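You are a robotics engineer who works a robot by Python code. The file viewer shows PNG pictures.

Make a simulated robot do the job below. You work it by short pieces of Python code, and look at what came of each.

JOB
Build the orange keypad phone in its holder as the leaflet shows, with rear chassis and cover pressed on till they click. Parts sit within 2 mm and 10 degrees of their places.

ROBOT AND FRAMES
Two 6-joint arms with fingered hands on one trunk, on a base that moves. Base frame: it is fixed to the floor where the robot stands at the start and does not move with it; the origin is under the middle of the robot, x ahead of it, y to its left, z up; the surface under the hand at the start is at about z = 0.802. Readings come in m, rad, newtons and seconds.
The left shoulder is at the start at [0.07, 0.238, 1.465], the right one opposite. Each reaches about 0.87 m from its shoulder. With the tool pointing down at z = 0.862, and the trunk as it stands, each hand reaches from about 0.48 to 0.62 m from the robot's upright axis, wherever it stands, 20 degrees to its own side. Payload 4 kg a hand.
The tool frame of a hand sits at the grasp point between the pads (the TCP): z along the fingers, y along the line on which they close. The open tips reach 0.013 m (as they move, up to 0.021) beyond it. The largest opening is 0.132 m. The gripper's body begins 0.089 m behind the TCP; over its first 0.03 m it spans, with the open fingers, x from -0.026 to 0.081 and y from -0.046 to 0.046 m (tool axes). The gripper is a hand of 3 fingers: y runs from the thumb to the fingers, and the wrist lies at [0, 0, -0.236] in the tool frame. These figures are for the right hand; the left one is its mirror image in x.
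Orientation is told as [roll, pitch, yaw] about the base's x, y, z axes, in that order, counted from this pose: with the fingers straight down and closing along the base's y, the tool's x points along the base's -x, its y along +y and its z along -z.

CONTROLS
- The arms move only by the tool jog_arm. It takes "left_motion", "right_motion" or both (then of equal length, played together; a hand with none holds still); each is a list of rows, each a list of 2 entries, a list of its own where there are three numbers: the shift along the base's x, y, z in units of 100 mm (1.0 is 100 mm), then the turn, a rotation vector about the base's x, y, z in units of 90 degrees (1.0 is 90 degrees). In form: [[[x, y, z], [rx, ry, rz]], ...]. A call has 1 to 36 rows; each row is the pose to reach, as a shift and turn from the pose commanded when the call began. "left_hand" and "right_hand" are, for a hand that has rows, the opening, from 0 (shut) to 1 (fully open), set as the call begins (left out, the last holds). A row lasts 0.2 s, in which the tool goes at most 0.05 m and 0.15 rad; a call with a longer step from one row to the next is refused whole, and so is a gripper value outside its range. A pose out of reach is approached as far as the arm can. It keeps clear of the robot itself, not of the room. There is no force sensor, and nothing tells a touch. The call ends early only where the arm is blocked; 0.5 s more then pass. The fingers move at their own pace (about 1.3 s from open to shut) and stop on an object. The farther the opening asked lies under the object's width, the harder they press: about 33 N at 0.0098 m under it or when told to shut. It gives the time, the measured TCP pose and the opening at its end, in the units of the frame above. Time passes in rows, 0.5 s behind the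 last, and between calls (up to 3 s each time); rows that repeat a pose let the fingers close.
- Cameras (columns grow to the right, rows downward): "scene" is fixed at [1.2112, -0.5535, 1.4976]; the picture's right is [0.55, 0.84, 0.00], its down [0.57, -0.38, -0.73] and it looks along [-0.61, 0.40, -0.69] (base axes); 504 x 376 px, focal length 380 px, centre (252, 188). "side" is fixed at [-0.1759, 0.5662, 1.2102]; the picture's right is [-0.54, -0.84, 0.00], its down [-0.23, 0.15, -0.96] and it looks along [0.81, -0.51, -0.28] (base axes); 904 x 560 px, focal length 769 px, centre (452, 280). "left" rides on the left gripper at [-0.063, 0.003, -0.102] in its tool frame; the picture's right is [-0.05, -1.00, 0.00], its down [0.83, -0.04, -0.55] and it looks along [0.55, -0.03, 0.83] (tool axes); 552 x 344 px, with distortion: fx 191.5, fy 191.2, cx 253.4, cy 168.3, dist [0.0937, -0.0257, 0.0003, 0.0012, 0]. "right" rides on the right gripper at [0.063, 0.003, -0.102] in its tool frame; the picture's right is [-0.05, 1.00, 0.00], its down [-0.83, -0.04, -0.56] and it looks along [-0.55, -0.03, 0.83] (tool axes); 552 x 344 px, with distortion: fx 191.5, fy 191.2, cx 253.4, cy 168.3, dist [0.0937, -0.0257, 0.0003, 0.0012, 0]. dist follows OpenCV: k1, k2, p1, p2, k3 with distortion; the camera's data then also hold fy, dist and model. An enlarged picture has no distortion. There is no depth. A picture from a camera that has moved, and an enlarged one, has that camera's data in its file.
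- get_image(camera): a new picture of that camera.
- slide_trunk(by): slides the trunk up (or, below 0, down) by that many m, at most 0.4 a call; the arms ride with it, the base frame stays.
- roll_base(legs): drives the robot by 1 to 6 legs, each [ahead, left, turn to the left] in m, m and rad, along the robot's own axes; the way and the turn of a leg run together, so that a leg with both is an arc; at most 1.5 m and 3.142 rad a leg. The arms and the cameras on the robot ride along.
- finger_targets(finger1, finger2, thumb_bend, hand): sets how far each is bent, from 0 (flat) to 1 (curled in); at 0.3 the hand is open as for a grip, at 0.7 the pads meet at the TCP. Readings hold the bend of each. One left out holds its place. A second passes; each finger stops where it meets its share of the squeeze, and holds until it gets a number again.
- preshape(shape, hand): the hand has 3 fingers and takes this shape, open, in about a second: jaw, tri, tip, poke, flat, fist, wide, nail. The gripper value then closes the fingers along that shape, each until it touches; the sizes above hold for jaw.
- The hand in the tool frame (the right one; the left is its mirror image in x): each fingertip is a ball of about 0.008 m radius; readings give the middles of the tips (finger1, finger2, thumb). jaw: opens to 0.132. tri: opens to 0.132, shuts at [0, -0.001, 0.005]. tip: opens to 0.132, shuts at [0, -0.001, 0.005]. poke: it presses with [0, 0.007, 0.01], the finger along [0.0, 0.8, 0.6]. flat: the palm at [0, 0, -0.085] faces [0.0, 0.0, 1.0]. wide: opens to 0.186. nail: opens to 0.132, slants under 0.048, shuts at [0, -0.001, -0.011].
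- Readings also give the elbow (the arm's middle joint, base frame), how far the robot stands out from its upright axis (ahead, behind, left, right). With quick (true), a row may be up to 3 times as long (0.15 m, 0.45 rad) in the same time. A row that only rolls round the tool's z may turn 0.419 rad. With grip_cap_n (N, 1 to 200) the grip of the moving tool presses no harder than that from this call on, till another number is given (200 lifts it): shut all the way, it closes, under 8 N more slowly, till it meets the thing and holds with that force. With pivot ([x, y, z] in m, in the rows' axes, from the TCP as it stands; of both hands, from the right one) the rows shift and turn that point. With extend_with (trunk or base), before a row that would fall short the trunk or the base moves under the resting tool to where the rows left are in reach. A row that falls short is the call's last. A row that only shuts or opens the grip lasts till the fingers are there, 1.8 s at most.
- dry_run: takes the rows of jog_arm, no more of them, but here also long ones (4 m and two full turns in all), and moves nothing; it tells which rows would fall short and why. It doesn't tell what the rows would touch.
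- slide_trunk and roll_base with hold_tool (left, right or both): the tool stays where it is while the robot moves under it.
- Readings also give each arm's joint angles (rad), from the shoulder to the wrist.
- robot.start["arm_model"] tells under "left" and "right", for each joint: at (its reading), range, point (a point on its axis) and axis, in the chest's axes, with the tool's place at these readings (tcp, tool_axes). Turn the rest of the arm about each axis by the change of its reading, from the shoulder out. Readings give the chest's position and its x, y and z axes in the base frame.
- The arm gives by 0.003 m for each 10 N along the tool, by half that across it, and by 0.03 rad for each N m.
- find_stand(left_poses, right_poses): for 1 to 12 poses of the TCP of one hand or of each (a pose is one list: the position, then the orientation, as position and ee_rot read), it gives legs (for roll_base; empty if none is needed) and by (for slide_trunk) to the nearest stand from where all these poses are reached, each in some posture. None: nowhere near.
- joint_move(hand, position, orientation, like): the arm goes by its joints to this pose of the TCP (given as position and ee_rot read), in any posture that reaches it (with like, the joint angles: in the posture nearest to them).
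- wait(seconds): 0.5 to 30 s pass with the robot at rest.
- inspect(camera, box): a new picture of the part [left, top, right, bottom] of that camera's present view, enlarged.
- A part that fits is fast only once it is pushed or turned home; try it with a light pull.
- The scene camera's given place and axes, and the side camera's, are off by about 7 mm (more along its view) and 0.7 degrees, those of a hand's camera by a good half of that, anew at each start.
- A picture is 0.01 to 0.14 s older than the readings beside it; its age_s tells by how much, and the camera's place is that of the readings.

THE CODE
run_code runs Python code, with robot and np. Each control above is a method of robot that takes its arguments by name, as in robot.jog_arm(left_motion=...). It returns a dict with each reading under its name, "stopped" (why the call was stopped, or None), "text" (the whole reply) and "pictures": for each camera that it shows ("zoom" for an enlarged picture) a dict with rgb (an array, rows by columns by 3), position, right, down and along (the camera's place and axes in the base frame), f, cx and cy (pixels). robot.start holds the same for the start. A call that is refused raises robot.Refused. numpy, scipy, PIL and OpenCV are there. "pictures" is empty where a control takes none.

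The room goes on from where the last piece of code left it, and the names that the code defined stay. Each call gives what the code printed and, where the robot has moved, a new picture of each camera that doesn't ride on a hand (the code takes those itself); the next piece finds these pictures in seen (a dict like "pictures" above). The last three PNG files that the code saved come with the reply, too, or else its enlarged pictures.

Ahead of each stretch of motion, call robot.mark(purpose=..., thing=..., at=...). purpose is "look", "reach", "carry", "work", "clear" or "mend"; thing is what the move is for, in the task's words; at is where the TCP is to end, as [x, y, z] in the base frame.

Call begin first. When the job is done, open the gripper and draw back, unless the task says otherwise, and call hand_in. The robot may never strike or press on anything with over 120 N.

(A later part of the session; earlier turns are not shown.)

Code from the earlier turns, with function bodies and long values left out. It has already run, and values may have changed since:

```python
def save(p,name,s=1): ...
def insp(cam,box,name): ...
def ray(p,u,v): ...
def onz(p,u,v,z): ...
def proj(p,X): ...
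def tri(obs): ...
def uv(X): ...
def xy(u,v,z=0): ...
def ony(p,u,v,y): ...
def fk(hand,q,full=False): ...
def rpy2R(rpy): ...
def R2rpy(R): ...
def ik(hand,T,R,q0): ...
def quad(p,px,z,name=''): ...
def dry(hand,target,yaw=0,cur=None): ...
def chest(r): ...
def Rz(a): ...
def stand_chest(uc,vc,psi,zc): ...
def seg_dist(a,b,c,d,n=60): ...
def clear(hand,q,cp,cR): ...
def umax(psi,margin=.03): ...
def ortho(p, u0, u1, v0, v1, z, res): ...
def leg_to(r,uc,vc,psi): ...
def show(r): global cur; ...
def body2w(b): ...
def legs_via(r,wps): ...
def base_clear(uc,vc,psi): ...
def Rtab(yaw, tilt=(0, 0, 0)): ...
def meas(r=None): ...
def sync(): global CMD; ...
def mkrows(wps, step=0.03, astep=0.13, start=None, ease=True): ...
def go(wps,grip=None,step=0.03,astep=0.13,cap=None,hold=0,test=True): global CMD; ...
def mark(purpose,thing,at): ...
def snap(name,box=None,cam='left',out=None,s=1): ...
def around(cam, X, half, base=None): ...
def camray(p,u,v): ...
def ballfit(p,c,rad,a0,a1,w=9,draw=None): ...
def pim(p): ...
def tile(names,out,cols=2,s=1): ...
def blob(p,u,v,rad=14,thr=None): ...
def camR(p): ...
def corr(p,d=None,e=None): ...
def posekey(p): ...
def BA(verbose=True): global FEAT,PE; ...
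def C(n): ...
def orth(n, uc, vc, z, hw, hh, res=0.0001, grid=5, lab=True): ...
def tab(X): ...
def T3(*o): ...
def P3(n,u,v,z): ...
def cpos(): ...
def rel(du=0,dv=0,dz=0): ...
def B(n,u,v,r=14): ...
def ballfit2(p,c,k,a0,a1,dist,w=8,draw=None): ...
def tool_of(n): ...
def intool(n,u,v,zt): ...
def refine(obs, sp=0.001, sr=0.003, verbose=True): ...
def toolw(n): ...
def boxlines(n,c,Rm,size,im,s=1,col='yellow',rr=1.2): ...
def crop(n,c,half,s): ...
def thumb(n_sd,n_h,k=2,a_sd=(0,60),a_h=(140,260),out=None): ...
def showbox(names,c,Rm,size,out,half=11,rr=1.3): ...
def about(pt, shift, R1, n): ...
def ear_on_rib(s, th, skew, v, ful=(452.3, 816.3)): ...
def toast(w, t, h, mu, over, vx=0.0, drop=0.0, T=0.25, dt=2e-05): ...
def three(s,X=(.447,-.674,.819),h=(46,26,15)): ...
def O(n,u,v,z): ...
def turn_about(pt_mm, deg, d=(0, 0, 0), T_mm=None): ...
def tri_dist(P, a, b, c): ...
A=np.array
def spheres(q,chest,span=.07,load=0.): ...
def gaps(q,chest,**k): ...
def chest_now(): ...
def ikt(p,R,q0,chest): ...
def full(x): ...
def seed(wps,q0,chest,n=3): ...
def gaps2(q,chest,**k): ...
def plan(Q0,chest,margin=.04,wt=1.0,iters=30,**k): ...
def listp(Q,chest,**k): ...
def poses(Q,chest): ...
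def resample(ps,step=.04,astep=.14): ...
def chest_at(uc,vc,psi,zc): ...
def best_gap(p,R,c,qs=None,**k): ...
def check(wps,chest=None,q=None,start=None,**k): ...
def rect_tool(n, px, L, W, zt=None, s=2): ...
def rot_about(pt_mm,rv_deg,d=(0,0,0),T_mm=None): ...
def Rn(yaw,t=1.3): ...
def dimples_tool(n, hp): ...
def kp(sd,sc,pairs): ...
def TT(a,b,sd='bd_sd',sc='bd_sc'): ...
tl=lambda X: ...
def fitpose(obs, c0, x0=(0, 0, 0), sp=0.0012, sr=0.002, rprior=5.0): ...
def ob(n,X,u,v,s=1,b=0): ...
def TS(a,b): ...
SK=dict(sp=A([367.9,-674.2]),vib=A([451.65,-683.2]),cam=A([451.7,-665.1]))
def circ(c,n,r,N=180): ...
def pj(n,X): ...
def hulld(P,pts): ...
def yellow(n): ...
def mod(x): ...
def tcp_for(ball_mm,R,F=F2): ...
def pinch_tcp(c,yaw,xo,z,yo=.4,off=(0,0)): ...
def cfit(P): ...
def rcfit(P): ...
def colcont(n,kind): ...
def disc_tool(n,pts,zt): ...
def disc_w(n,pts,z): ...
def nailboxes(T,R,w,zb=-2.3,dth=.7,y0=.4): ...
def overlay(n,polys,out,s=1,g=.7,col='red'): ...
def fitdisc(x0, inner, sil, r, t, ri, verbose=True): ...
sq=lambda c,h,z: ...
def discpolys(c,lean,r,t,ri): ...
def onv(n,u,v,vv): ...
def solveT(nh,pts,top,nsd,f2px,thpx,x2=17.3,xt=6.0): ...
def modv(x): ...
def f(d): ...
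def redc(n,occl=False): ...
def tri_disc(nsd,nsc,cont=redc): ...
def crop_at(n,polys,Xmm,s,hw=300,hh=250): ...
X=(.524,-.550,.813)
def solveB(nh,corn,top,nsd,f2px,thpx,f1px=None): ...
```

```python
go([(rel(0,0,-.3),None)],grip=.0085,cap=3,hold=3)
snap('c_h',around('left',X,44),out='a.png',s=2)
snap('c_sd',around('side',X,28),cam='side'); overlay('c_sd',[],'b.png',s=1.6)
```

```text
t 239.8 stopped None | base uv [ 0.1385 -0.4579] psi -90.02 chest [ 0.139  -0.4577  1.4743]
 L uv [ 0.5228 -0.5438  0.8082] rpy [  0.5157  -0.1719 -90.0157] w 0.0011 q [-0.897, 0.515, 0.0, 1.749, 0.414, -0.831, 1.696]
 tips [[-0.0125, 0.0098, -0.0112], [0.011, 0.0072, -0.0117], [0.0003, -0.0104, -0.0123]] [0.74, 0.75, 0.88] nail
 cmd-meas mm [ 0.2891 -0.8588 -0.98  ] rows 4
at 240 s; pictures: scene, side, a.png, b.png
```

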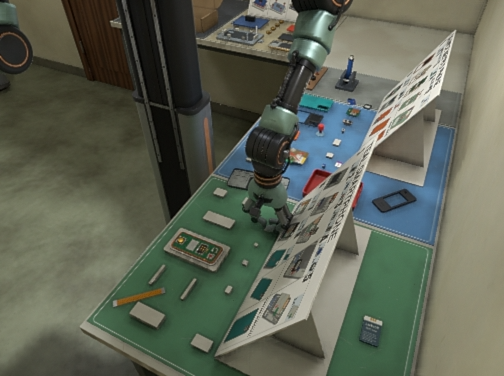

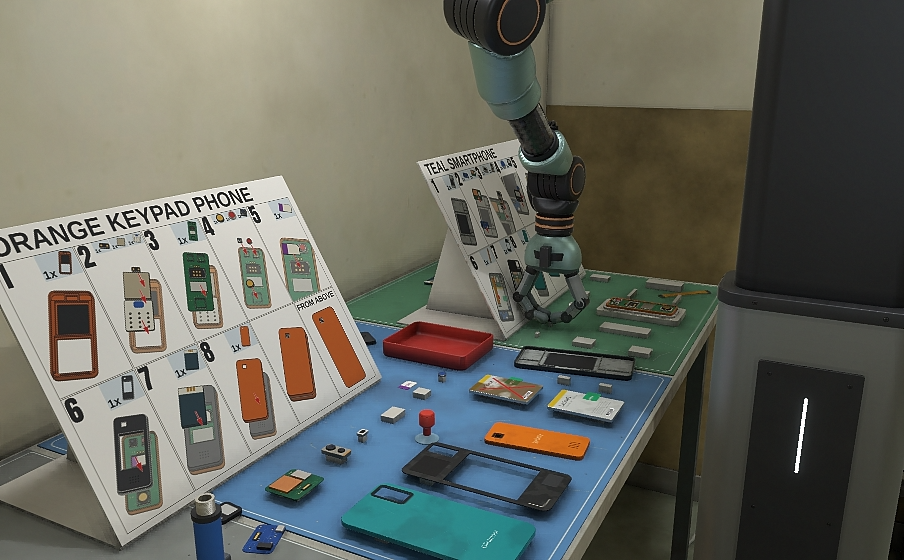

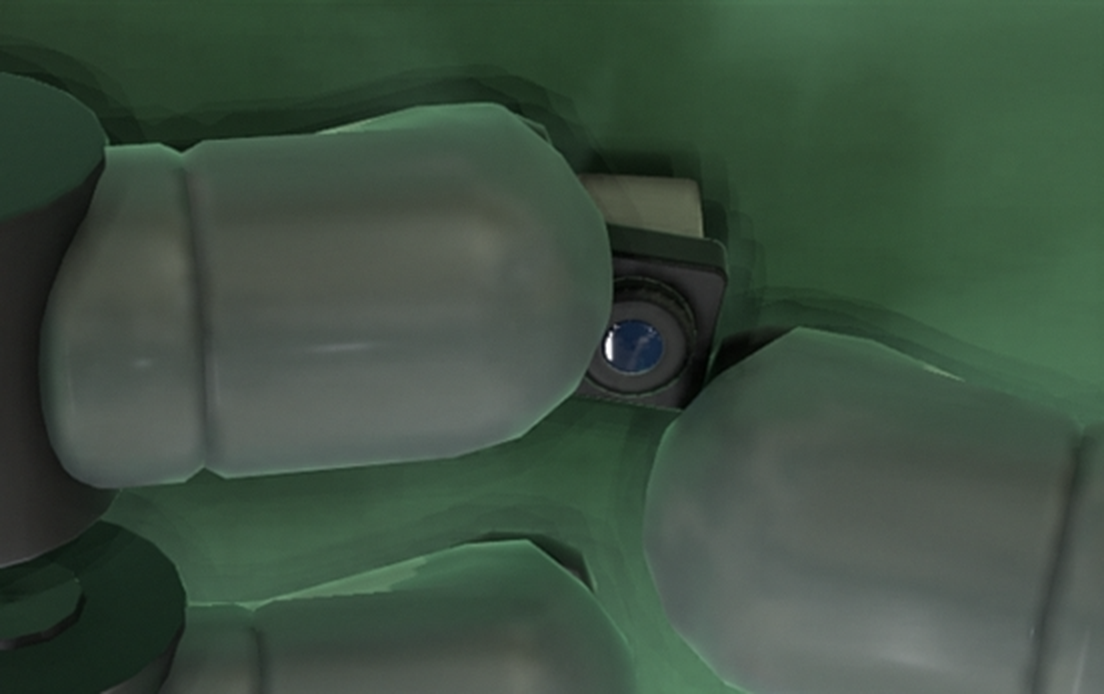

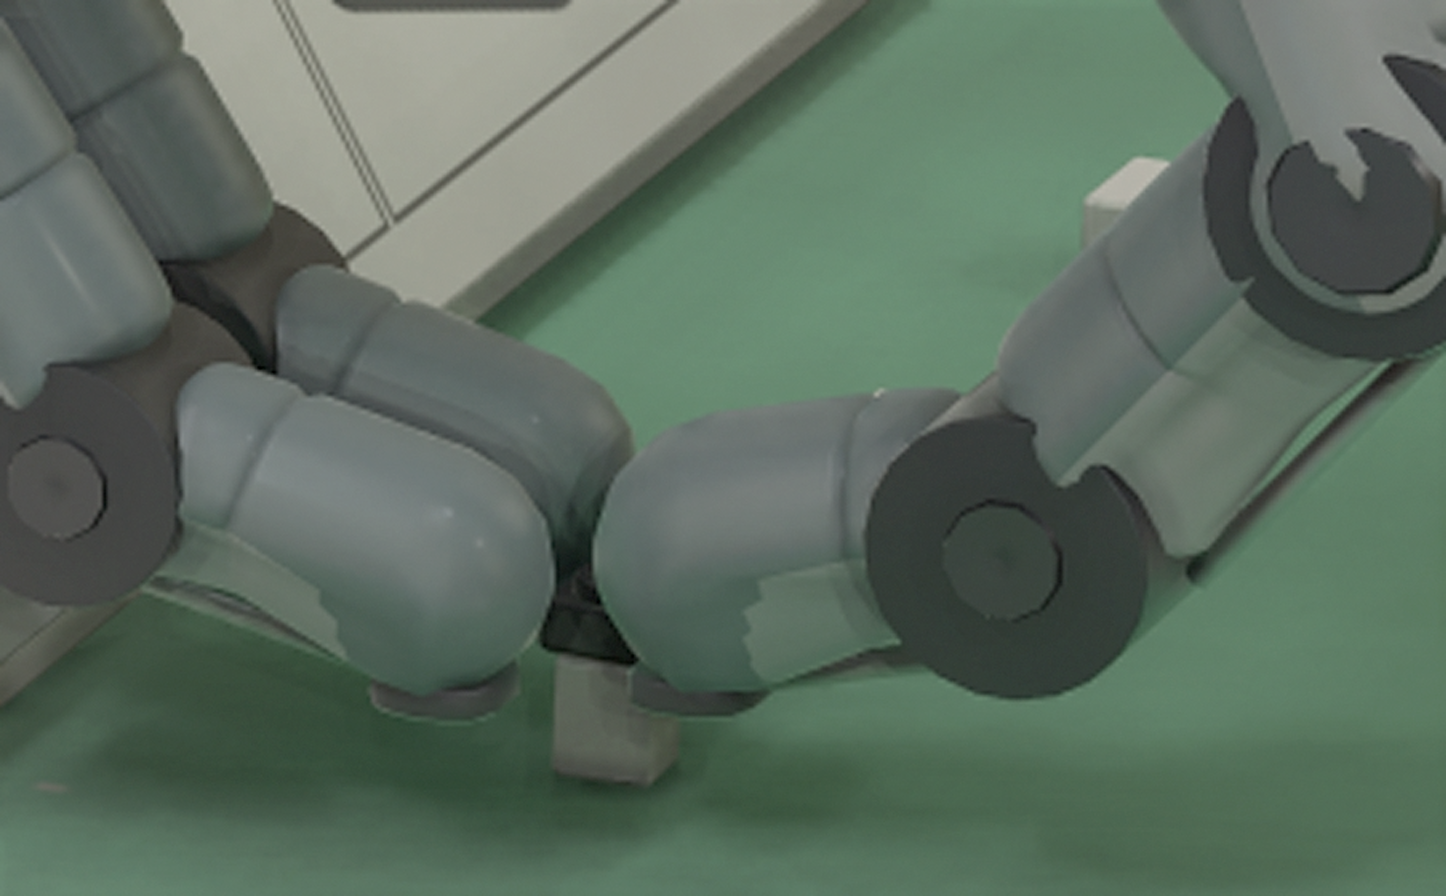

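```python
mark('carry','camera',pinch_tcp(SK['cam'],-90,-6.4,815))
go([(rel(-1,0,6),None,.003),(rel(-6,-3,14),None,.008)],hold=1)
Xc=cpos()+[0,-.0064,.005]
snap('c_h',around('left',Xc,26)); overlay('c_h',[],'a.png',s=2,g=.55)
```

```text
t 241.3 stopped None | base uv [ 0.1385 -0.4579] psi -90.02 chest [ 0.1391 -0.4576  1.4743]
 L uv [ 0.5186 -0.5463  0.8229] rpy [  0.5157  -0.2865 -90.0157] w 0.0011 q [-0.927, 0.534, 0.0, 1.817, 0.4, -0.862, 1.742]
 tips [[-0.0125, 0.0098, -0.0112], [0.011, 0.0072, -0.0117], [0.0003, -0.0104, -0.0123]] [0.74, 0.75, 0.88] nail
 cmd-meas mm [-1.5933 -1.4145 -1.68  ] rows 6
at 241 s; pictures: scene, side, a.png
```

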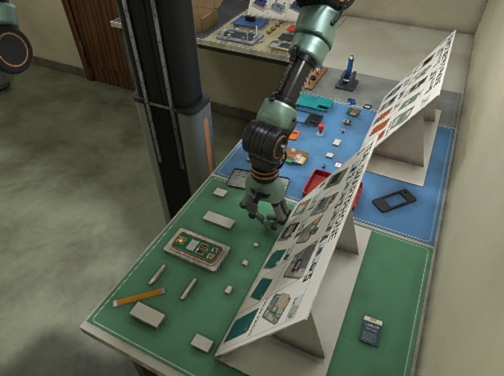

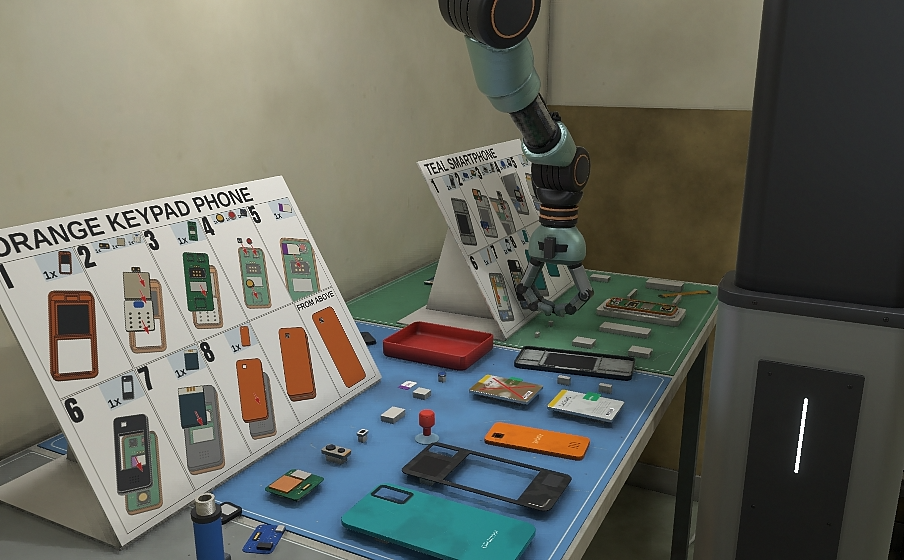

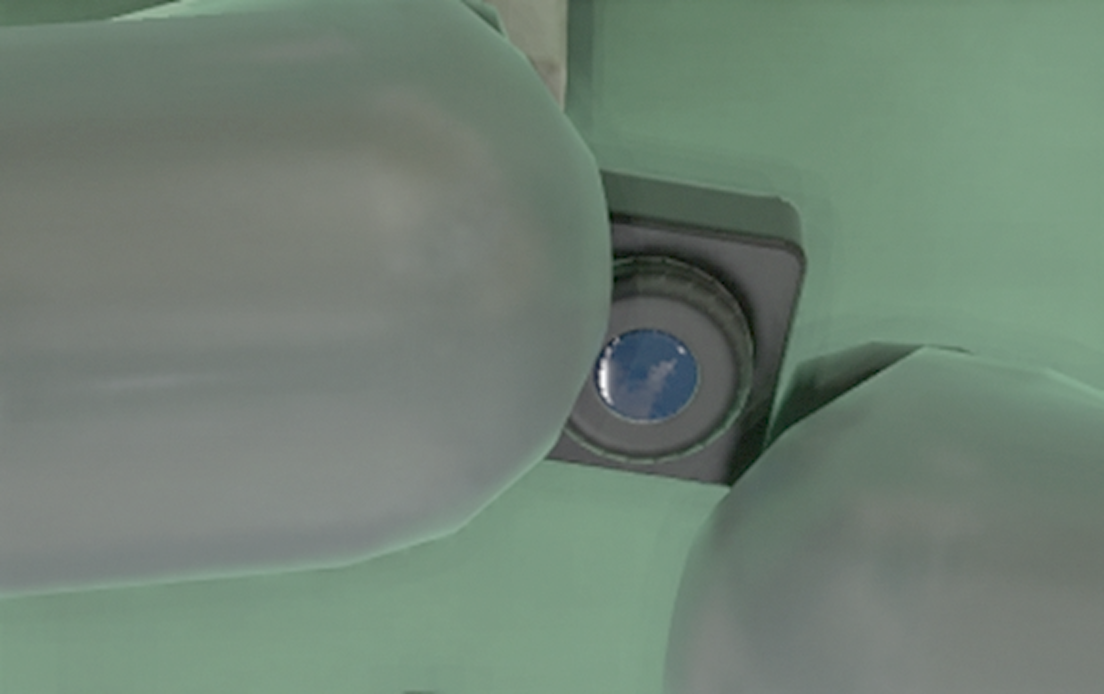

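```python
zt=-4.4
for e in (((611,213),(785,240)),((548,459),(725,486)),((806,265),(768,425))):
    a,b=[intool('c_h',u/2,v/2,zt) for u,v in e]; print(a.round(2),b.round(2),'ang',np.degrees(np.arctan2(b[1]-a[1],b[0]-a[0])).round(1))
lens=intool('c_h',647/2,375/2,zt-1.2); print(lens)
```

```text
[-10.83   1.5   -4.4 ] [-10.23  -3.38  -4.4 ] ang -83.0
[-2.79  2.86 -4.4 ] [-2.14 -2.29 -4.4 ] ang -82.8
[-9.47 -4.03 -4.4 ] [-4.24 -3.37 -4.4 ] ang 7.1
[-6.4094  0.2497 -5.6   ]
at 241 s; pictures: none, as the robot has not moved
```

```python
Rc=Rn(-82.9,.7); pv=pinch_tcp(SK['cam'],-82.9,-6.55,819.5,yo=.27,off=(1.2,1.3))
go([(rel(-10,-14,8),None,.014),(pv+[.003,.006,.007],Rc,.022),(pv+[0,0,.003],None,.01),(pv,None,.004)],hold=1)
X=(.4517,-.665,.821)
snap('c_h',around('left',X,34)); overlay('c_h',[],'a.png',s=2,g=.6)
snap('c_sd',around('side',X,28),cam='side'); snap('c_sc',around('scene',X,16),cam='scene')
pl=[sq(SK['cam'],5.6,819.2),sq(SK['cam'],4,821.8),sq(SK['cam'],4,825.1)]
overlay('c_sd',pl,'b.png',s=1.6); overlay('c_sc',pl,'c.png',s=2)
```

```text
t 243.5 stopped None | base uv [ 0.1385 -0.4579] psi -90.02 chest [ 0.139  -0.4579  1.4743]
 L uv [ 0.4495 -0.6576  0.8193] rpy [  0.4011   0.0573 -83.1975] w 0.0011 q [-0.6, 0.258, 0.0, 1.796, 0.22, -1.192, 1.752]
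 tips [[-0.0125, 0.0098, -0.0112], [0.011, 0.0072, -0.0117], [0.0003, -0.0104, -0.0123]] [0.74, 0.75, 0.88] nail
 cmd-meas mm [-0.0402 -2.3671  0.2   ] rows 10
at 244 s; pictures: scene, side, a.png, b.png, c.png
```

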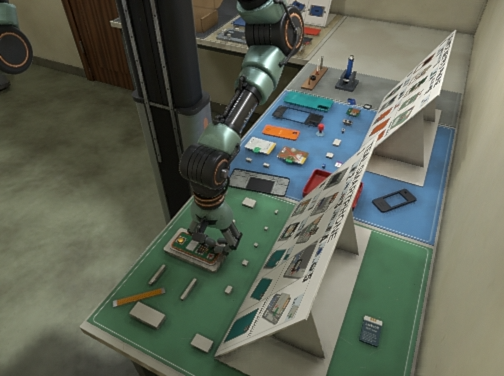

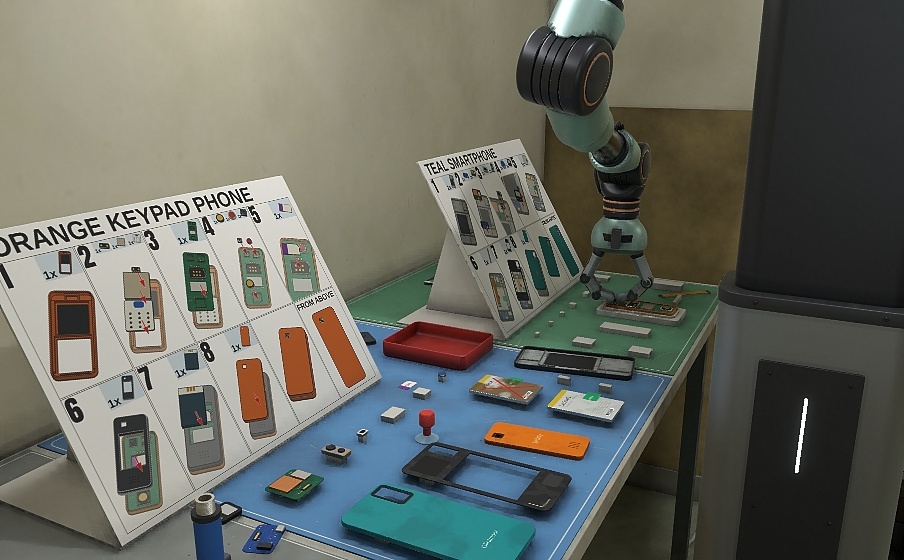

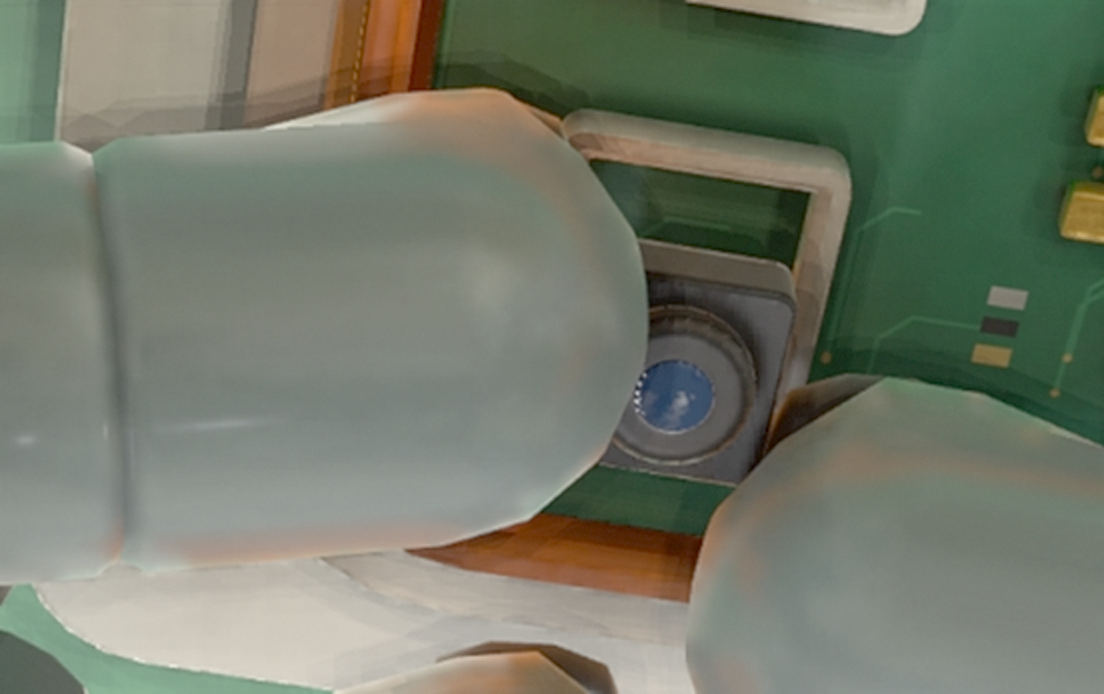

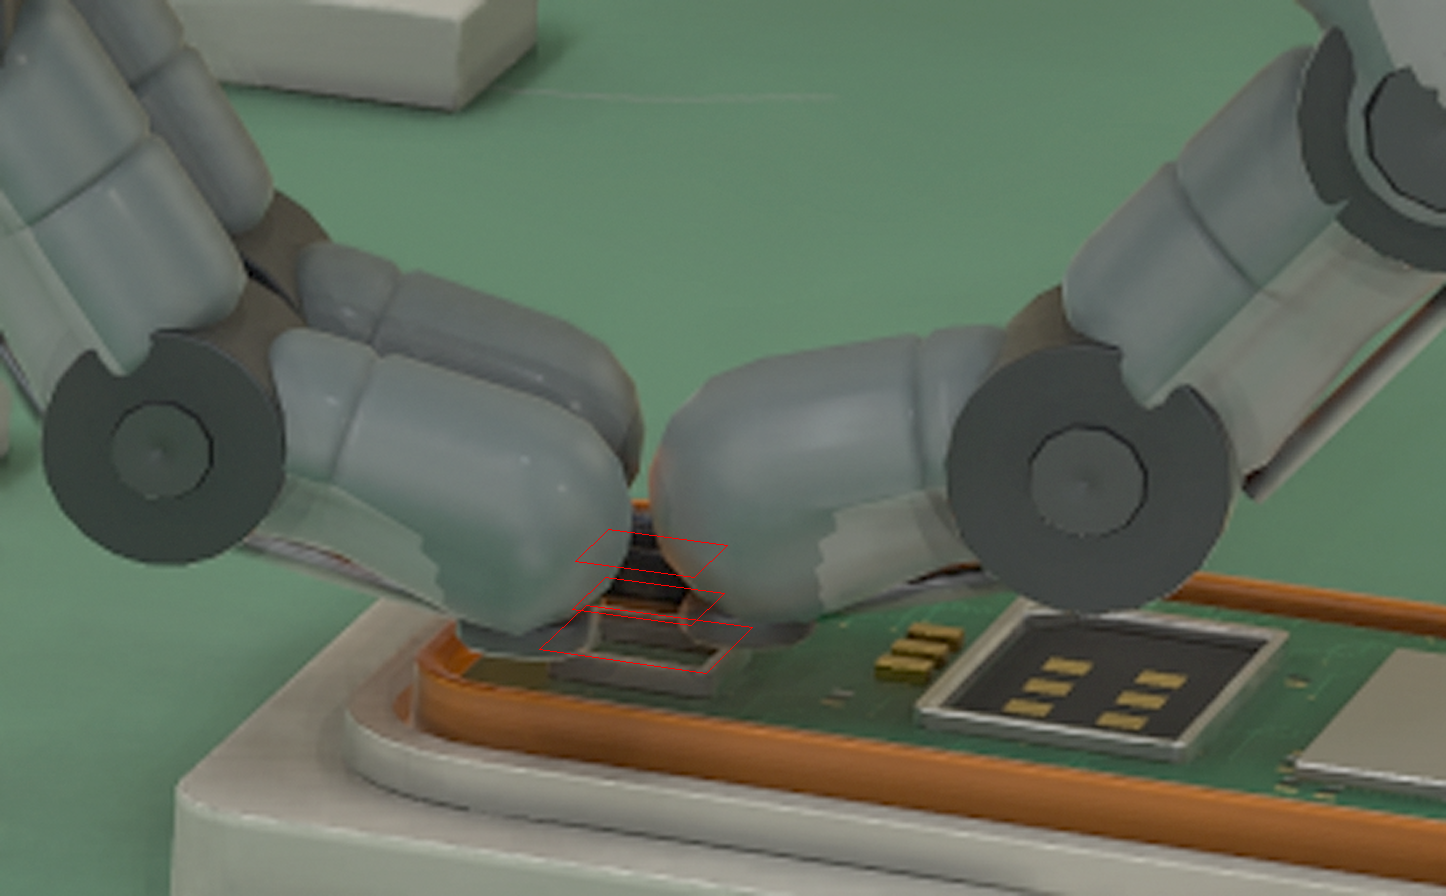

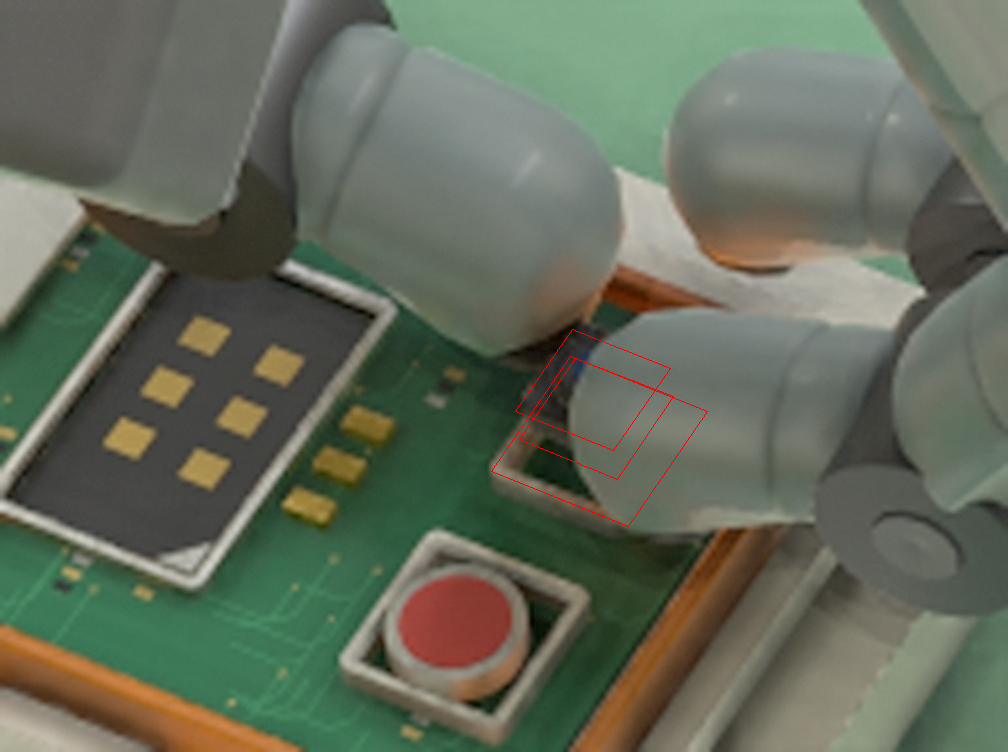

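```python
def camsolve(corner,edge2,bot,top,side,zb0=823):
    cx,cy=SK['cam']; refine([('c_h',(cx-4.45,cy-4.45,819.2),corner[0]/2,corner[1]/2)],sr=.0005,verbose=False)
    print('socket edge',P3('c_h',edge2[0]/2,edge2[1]/2,.8192).round(2))
    zb=zb0
    for i in range(5):
        Bm=A([P3('c_h',u/2,v/2,zb/1000) for u,v in bot]); Tp=A([P3('c_h',u/2,v/2,(zb+3.2)/1000) for u,v in top])
        v=Bm[:,1].mean()+4; u=Tp[:,0].mean()+4
        if side is None: break
        zb=onv('c_sd',side[0]/1.6,side[1]/1.6,v+4)[2]
    print('module centre u %.2f v %.2f bottom %.2f'%(u,v,zb),'offset',(A([u,v])-SK['cam']).round(2),'\n',Bm.round(2),'\n',Tp.round(2))
camsolve((812,193),(590,158),[(640,240),(778,262)],[(797,305),(770,425)],(650,600))
print('lens',P3('c_h',674/2,396/2,.8276).round(2))
```

```text
socket edge [ 455.7  -669.55  819.2 ]
module centre u 451.92 v -664.59 bottom 823.31 offset [0.22 0.51] 
 [[ 453.64 -668.59  823.31]
 [ 448.5  -668.58  823.31]] 
 [[ 447.94 -668.63  826.51]
 [ 447.9  -663.57  826.51]]
lens [ 451.72 -664.79  827.6 ]
at 244 s; pictures: none, as the robot has not moved
```

```python
go([(rel(-.1,-.55,-3.7),None)],hold=1)
snap('c_h',around('left',X,34)); overlay('c_h',[],'a.png',s=2,g=.55)
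snap('c_sd',around('side',X,28),cam='side'); snap('c_sc',around('scene',X,16),cam='scene')
pl=[sq(SK['cam'],5.6,819.2)]
overlay('c_sd',pl,'b.png',s=1.6); overlay('c_sc',pl,'c.png',s=2)
```

```text
t 244.0 stopped None | base uv [ 0.1385 -0.4579] psi -90.02 chest [ 0.1387 -0.4582  1.4743]
 L uv [ 0.4502 -0.6597  0.8162] rpy [  0.4011   0.0573 -83.1975] w 0.0011 q [-0.592, 0.255, 0.0, 1.778, 0.22, -1.182, 1.747]
 tips [[-0.0125, 0.0098, -0.0112], [0.011, 0.0072, -0.0117], [0.0003, -0.0104, -0.0123]] [0.74, 0.75, 0.88] nail
 cmd-meas mm [-0.8399 -0.7606 -0.4   ] rows 2
at 244 s; pictures: scene, side, a.png, b.png, c.png
```

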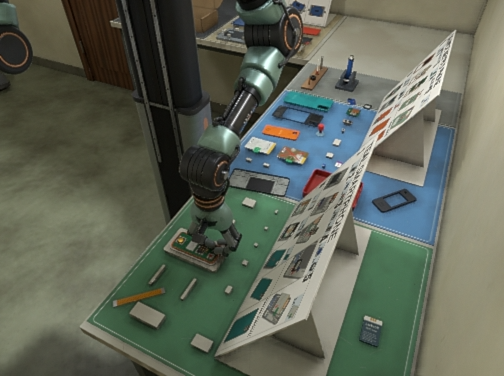

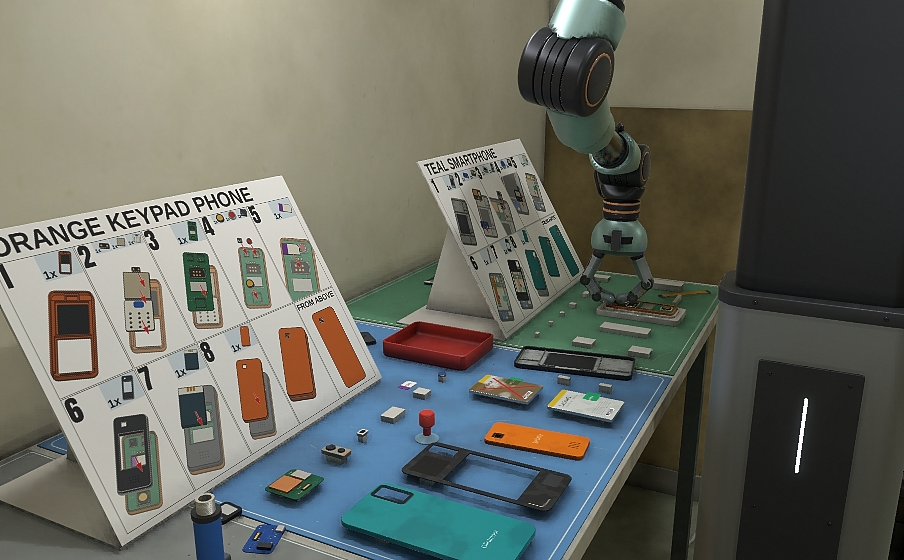

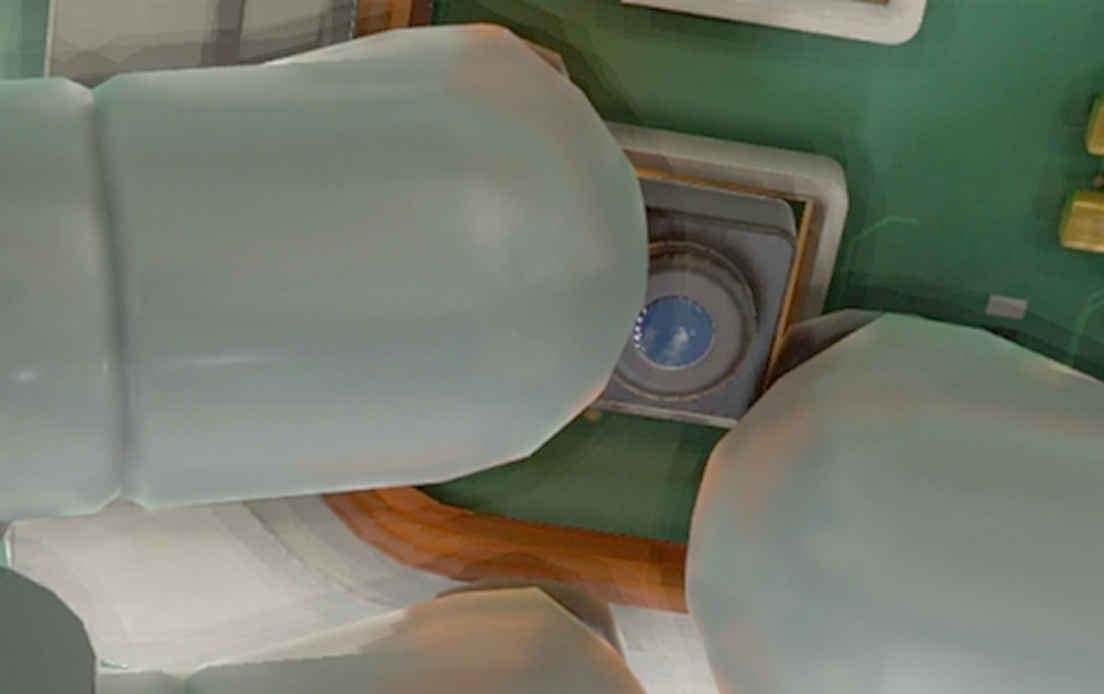

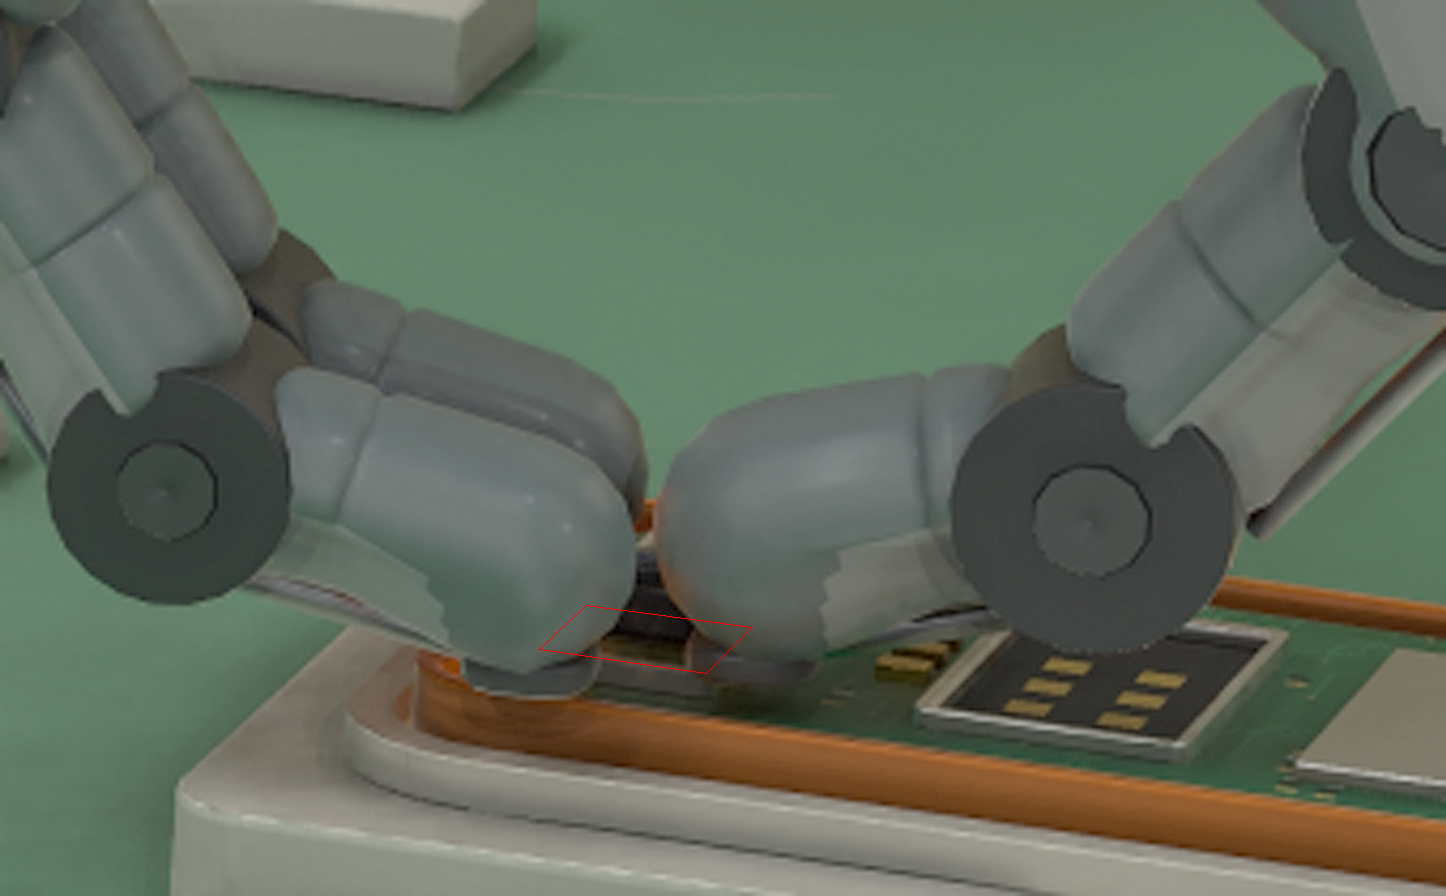

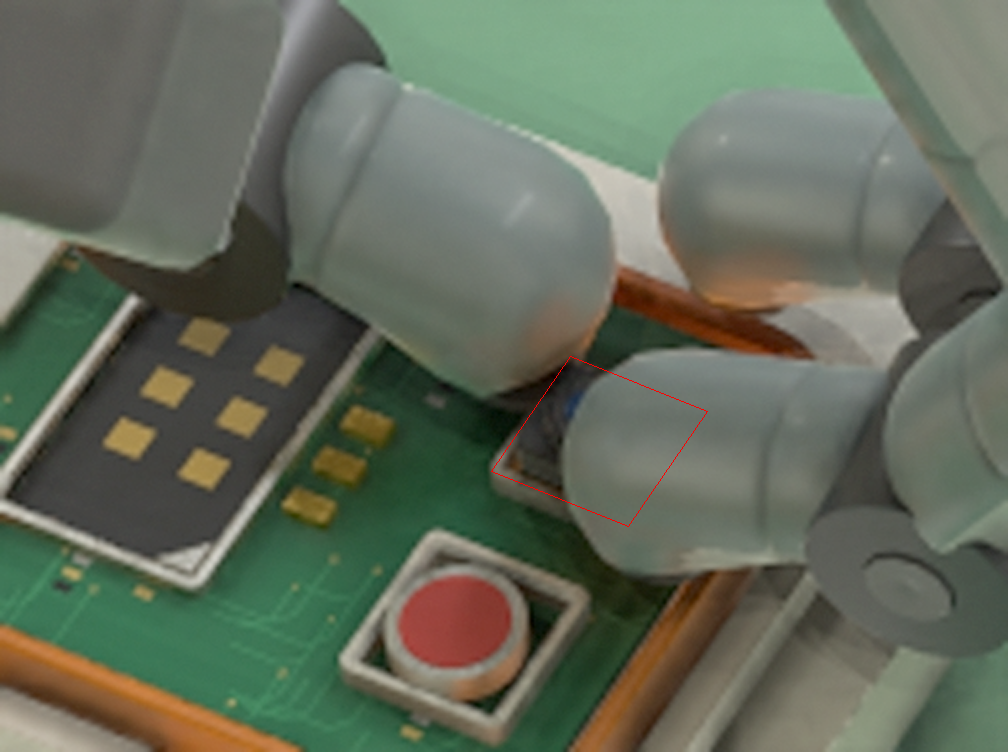

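```python
camsolve((807,201),(640,176),[(642,177),(778,199)],[(797,241),(770,360)],(650,638),820)
print('outer +v edge of socket / module top',P3('c_h',680/2,421/2,.8192).round(2))
```

```text
socket edge [ 453.49 -669.53  819.2 ]
module centre u 451.92 v -666.02 bottom 820.26 offset [ 0.22 -0.92] 
 [[ 453.51 -670.04  820.26]
 [ 448.46 -670.    820.26]] 
 [[ 447.92 -670.09  823.46]
 [ 447.91 -665.1   823.46]]
outer +v edge of socket / module top [ 450.14 -659.37  819.2 ]
at 244 s; pictures: none, as the robot has not moved
```

```python
go([(rel(-.15,1.0,-.3),None)],hold=1)
snap('c_h',around('left',X,34)); overlay('c_h',[],'a.png',s=2,g=.55)
snap('c_sd',around('side',X,28),cam='side'); overlay('c_sd',pl,'b.png',s=1.6)
```

```text
t 244.6 stopped None | base uv [ 0.1385 -0.4579] psi -90.02 chest [ 0.1385 -0.458   1.4743]
 L uv [ 0.4494 -0.6591  0.8166] rpy [  0.4011   0.0573 -83.1975] w 0.0012 q [-0.595, 0.251, 0.0, 1.78, 0.216, -1.18, 1.747]
 tips [[-0.0125, 0.0098, -0.0112], [0.011, 0.0072, -0.0117], [0.0, -0.0092, -0.0119]] [0.74, 0.75, 0.88] nail
 cmd-meas mm [-0.1801 -0.3557 -1.1   ] rows 2
at 245 s; pictures: scene, side, a.png, b.png
```

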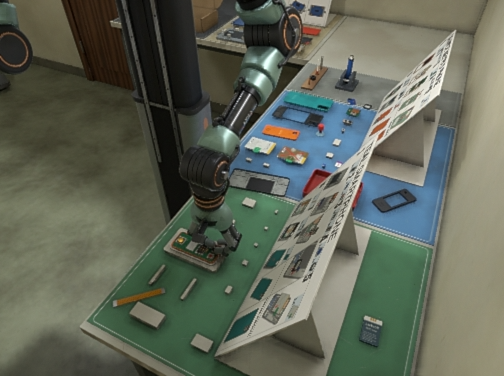

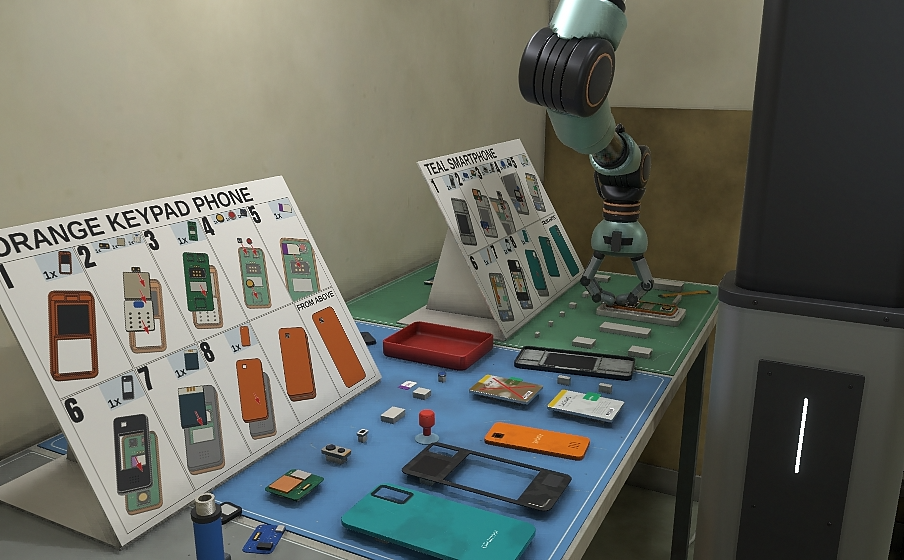

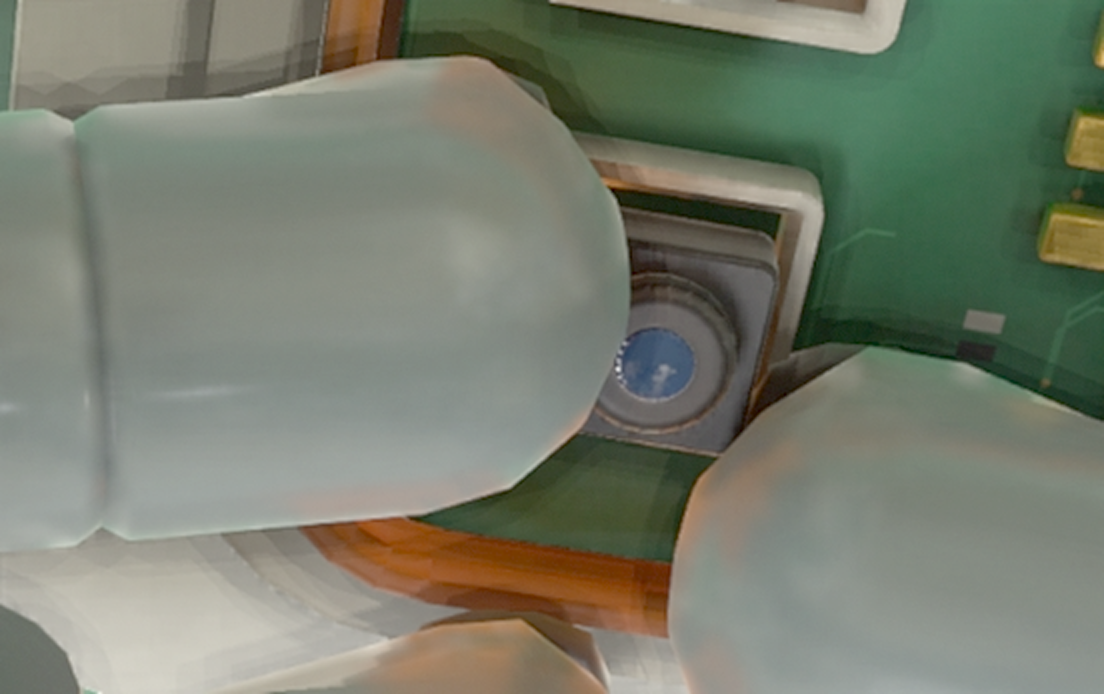

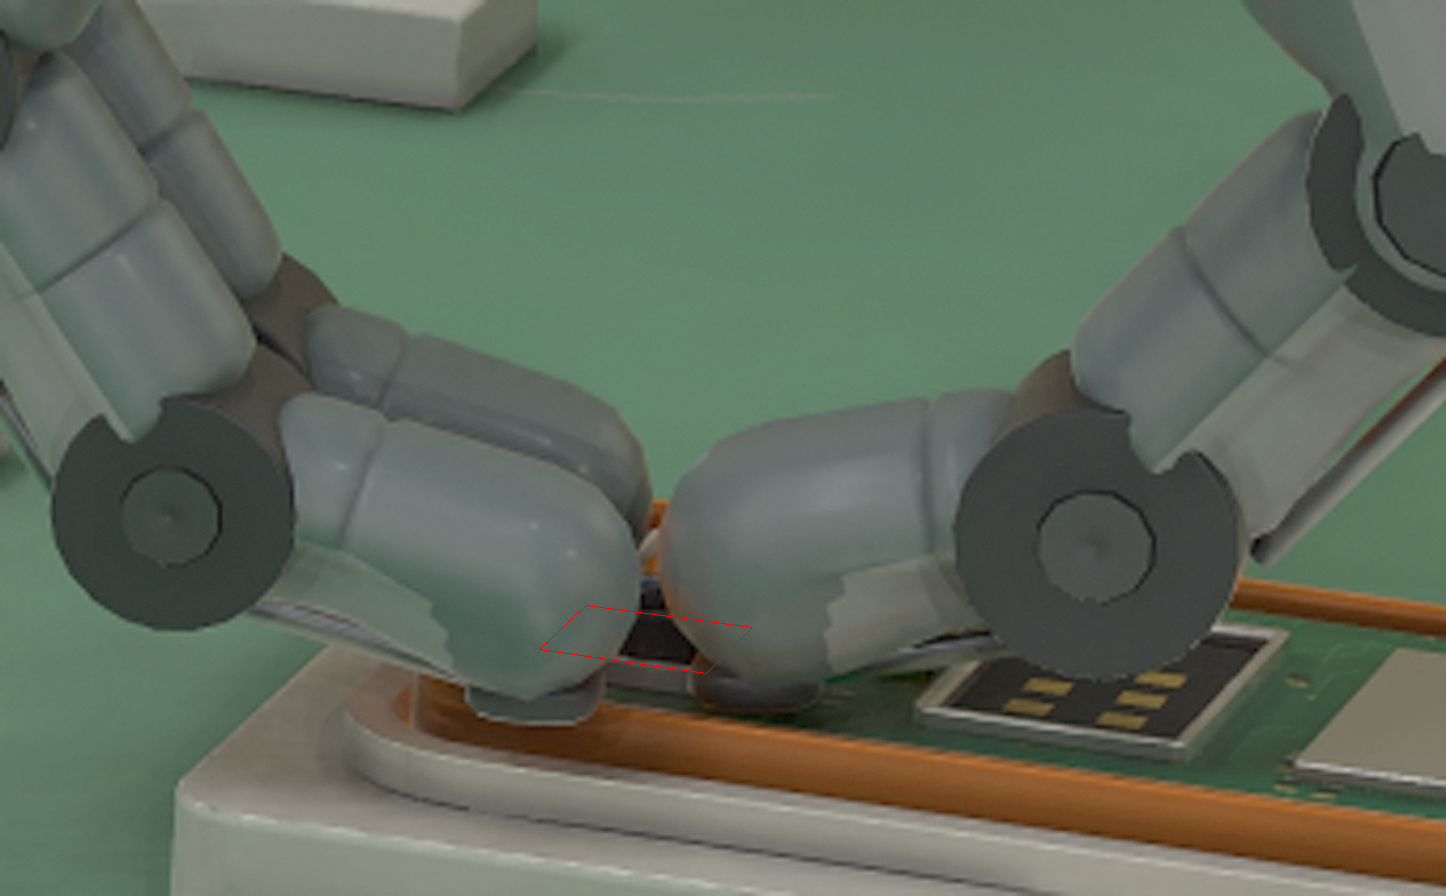

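```python
mark('clear','camera',rel(0,0,18))
go([(rel(0,-.2,0),None)],grip=.05,hold=2)
go([(rel(0,0,6),None,.006),(rel(0,8,20),None,.012)],hold=1)
snap('c_h',around('left',X,44)); overlay('c_h',[],'a.png',s=2,g=.7)
snap('c_sd',around('side',X,28),cam='side'); snap('c_sc',around('scene',X,16),cam='scene')
pl=[sq(SK['cam'],4,820.5)]
overlay('c_sd',pl,'b.png',s=1.6); overlay('c_sc',pl,'c.png',s=2)
```

```text
t 245.8 stopped None | base uv [ 0.1385 -0.4579] psi -90.02 chest [ 0.1386 -0.4581  1.4743]
 L uv [ 0.4495 -0.659   0.8165] rpy [  0.4011   0.0573 -83.1975] w 0.0057 q [-0.595, 0.251, 0.0, 1.778, 0.216, -1.18, 1.747]
 tips [[-0.0118, 0.0121, -0.0109], [0.0119, 0.0095, -0.0119], [-0.0005, -0.0119, -0.0123]] [0.73, 0.74, 0.88] nail
 cmd-meas mm [-0.2819 -0.7279 -1.    ] rows 3
t 246.9 stopped None | base uv [ 0.1385 -0.4579] psi -90.02 chest [ 0.1388 -0.458   1.4743]
 L uv [ 0.4502 -0.6494  0.8363] rpy [  0.4011   0.0573 -83.1975] w 0.0066 q [-0.648, 0.283, 0.0, 1.869, 0.232, -1.213, 1.778]
 tips [[-0.0118, 0.0121, -0.0109], [0.0118, 0.0108, -0.0114], [-0.0005, -0.0119, -0.0123]] [0.73, 0.73, 0.58] nail
 cmd-meas mm [-1.0445 -2.2682 -0.8   ] rows 4
at 247 s; pictures: scene, side, a.png, b.png, c.png
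```

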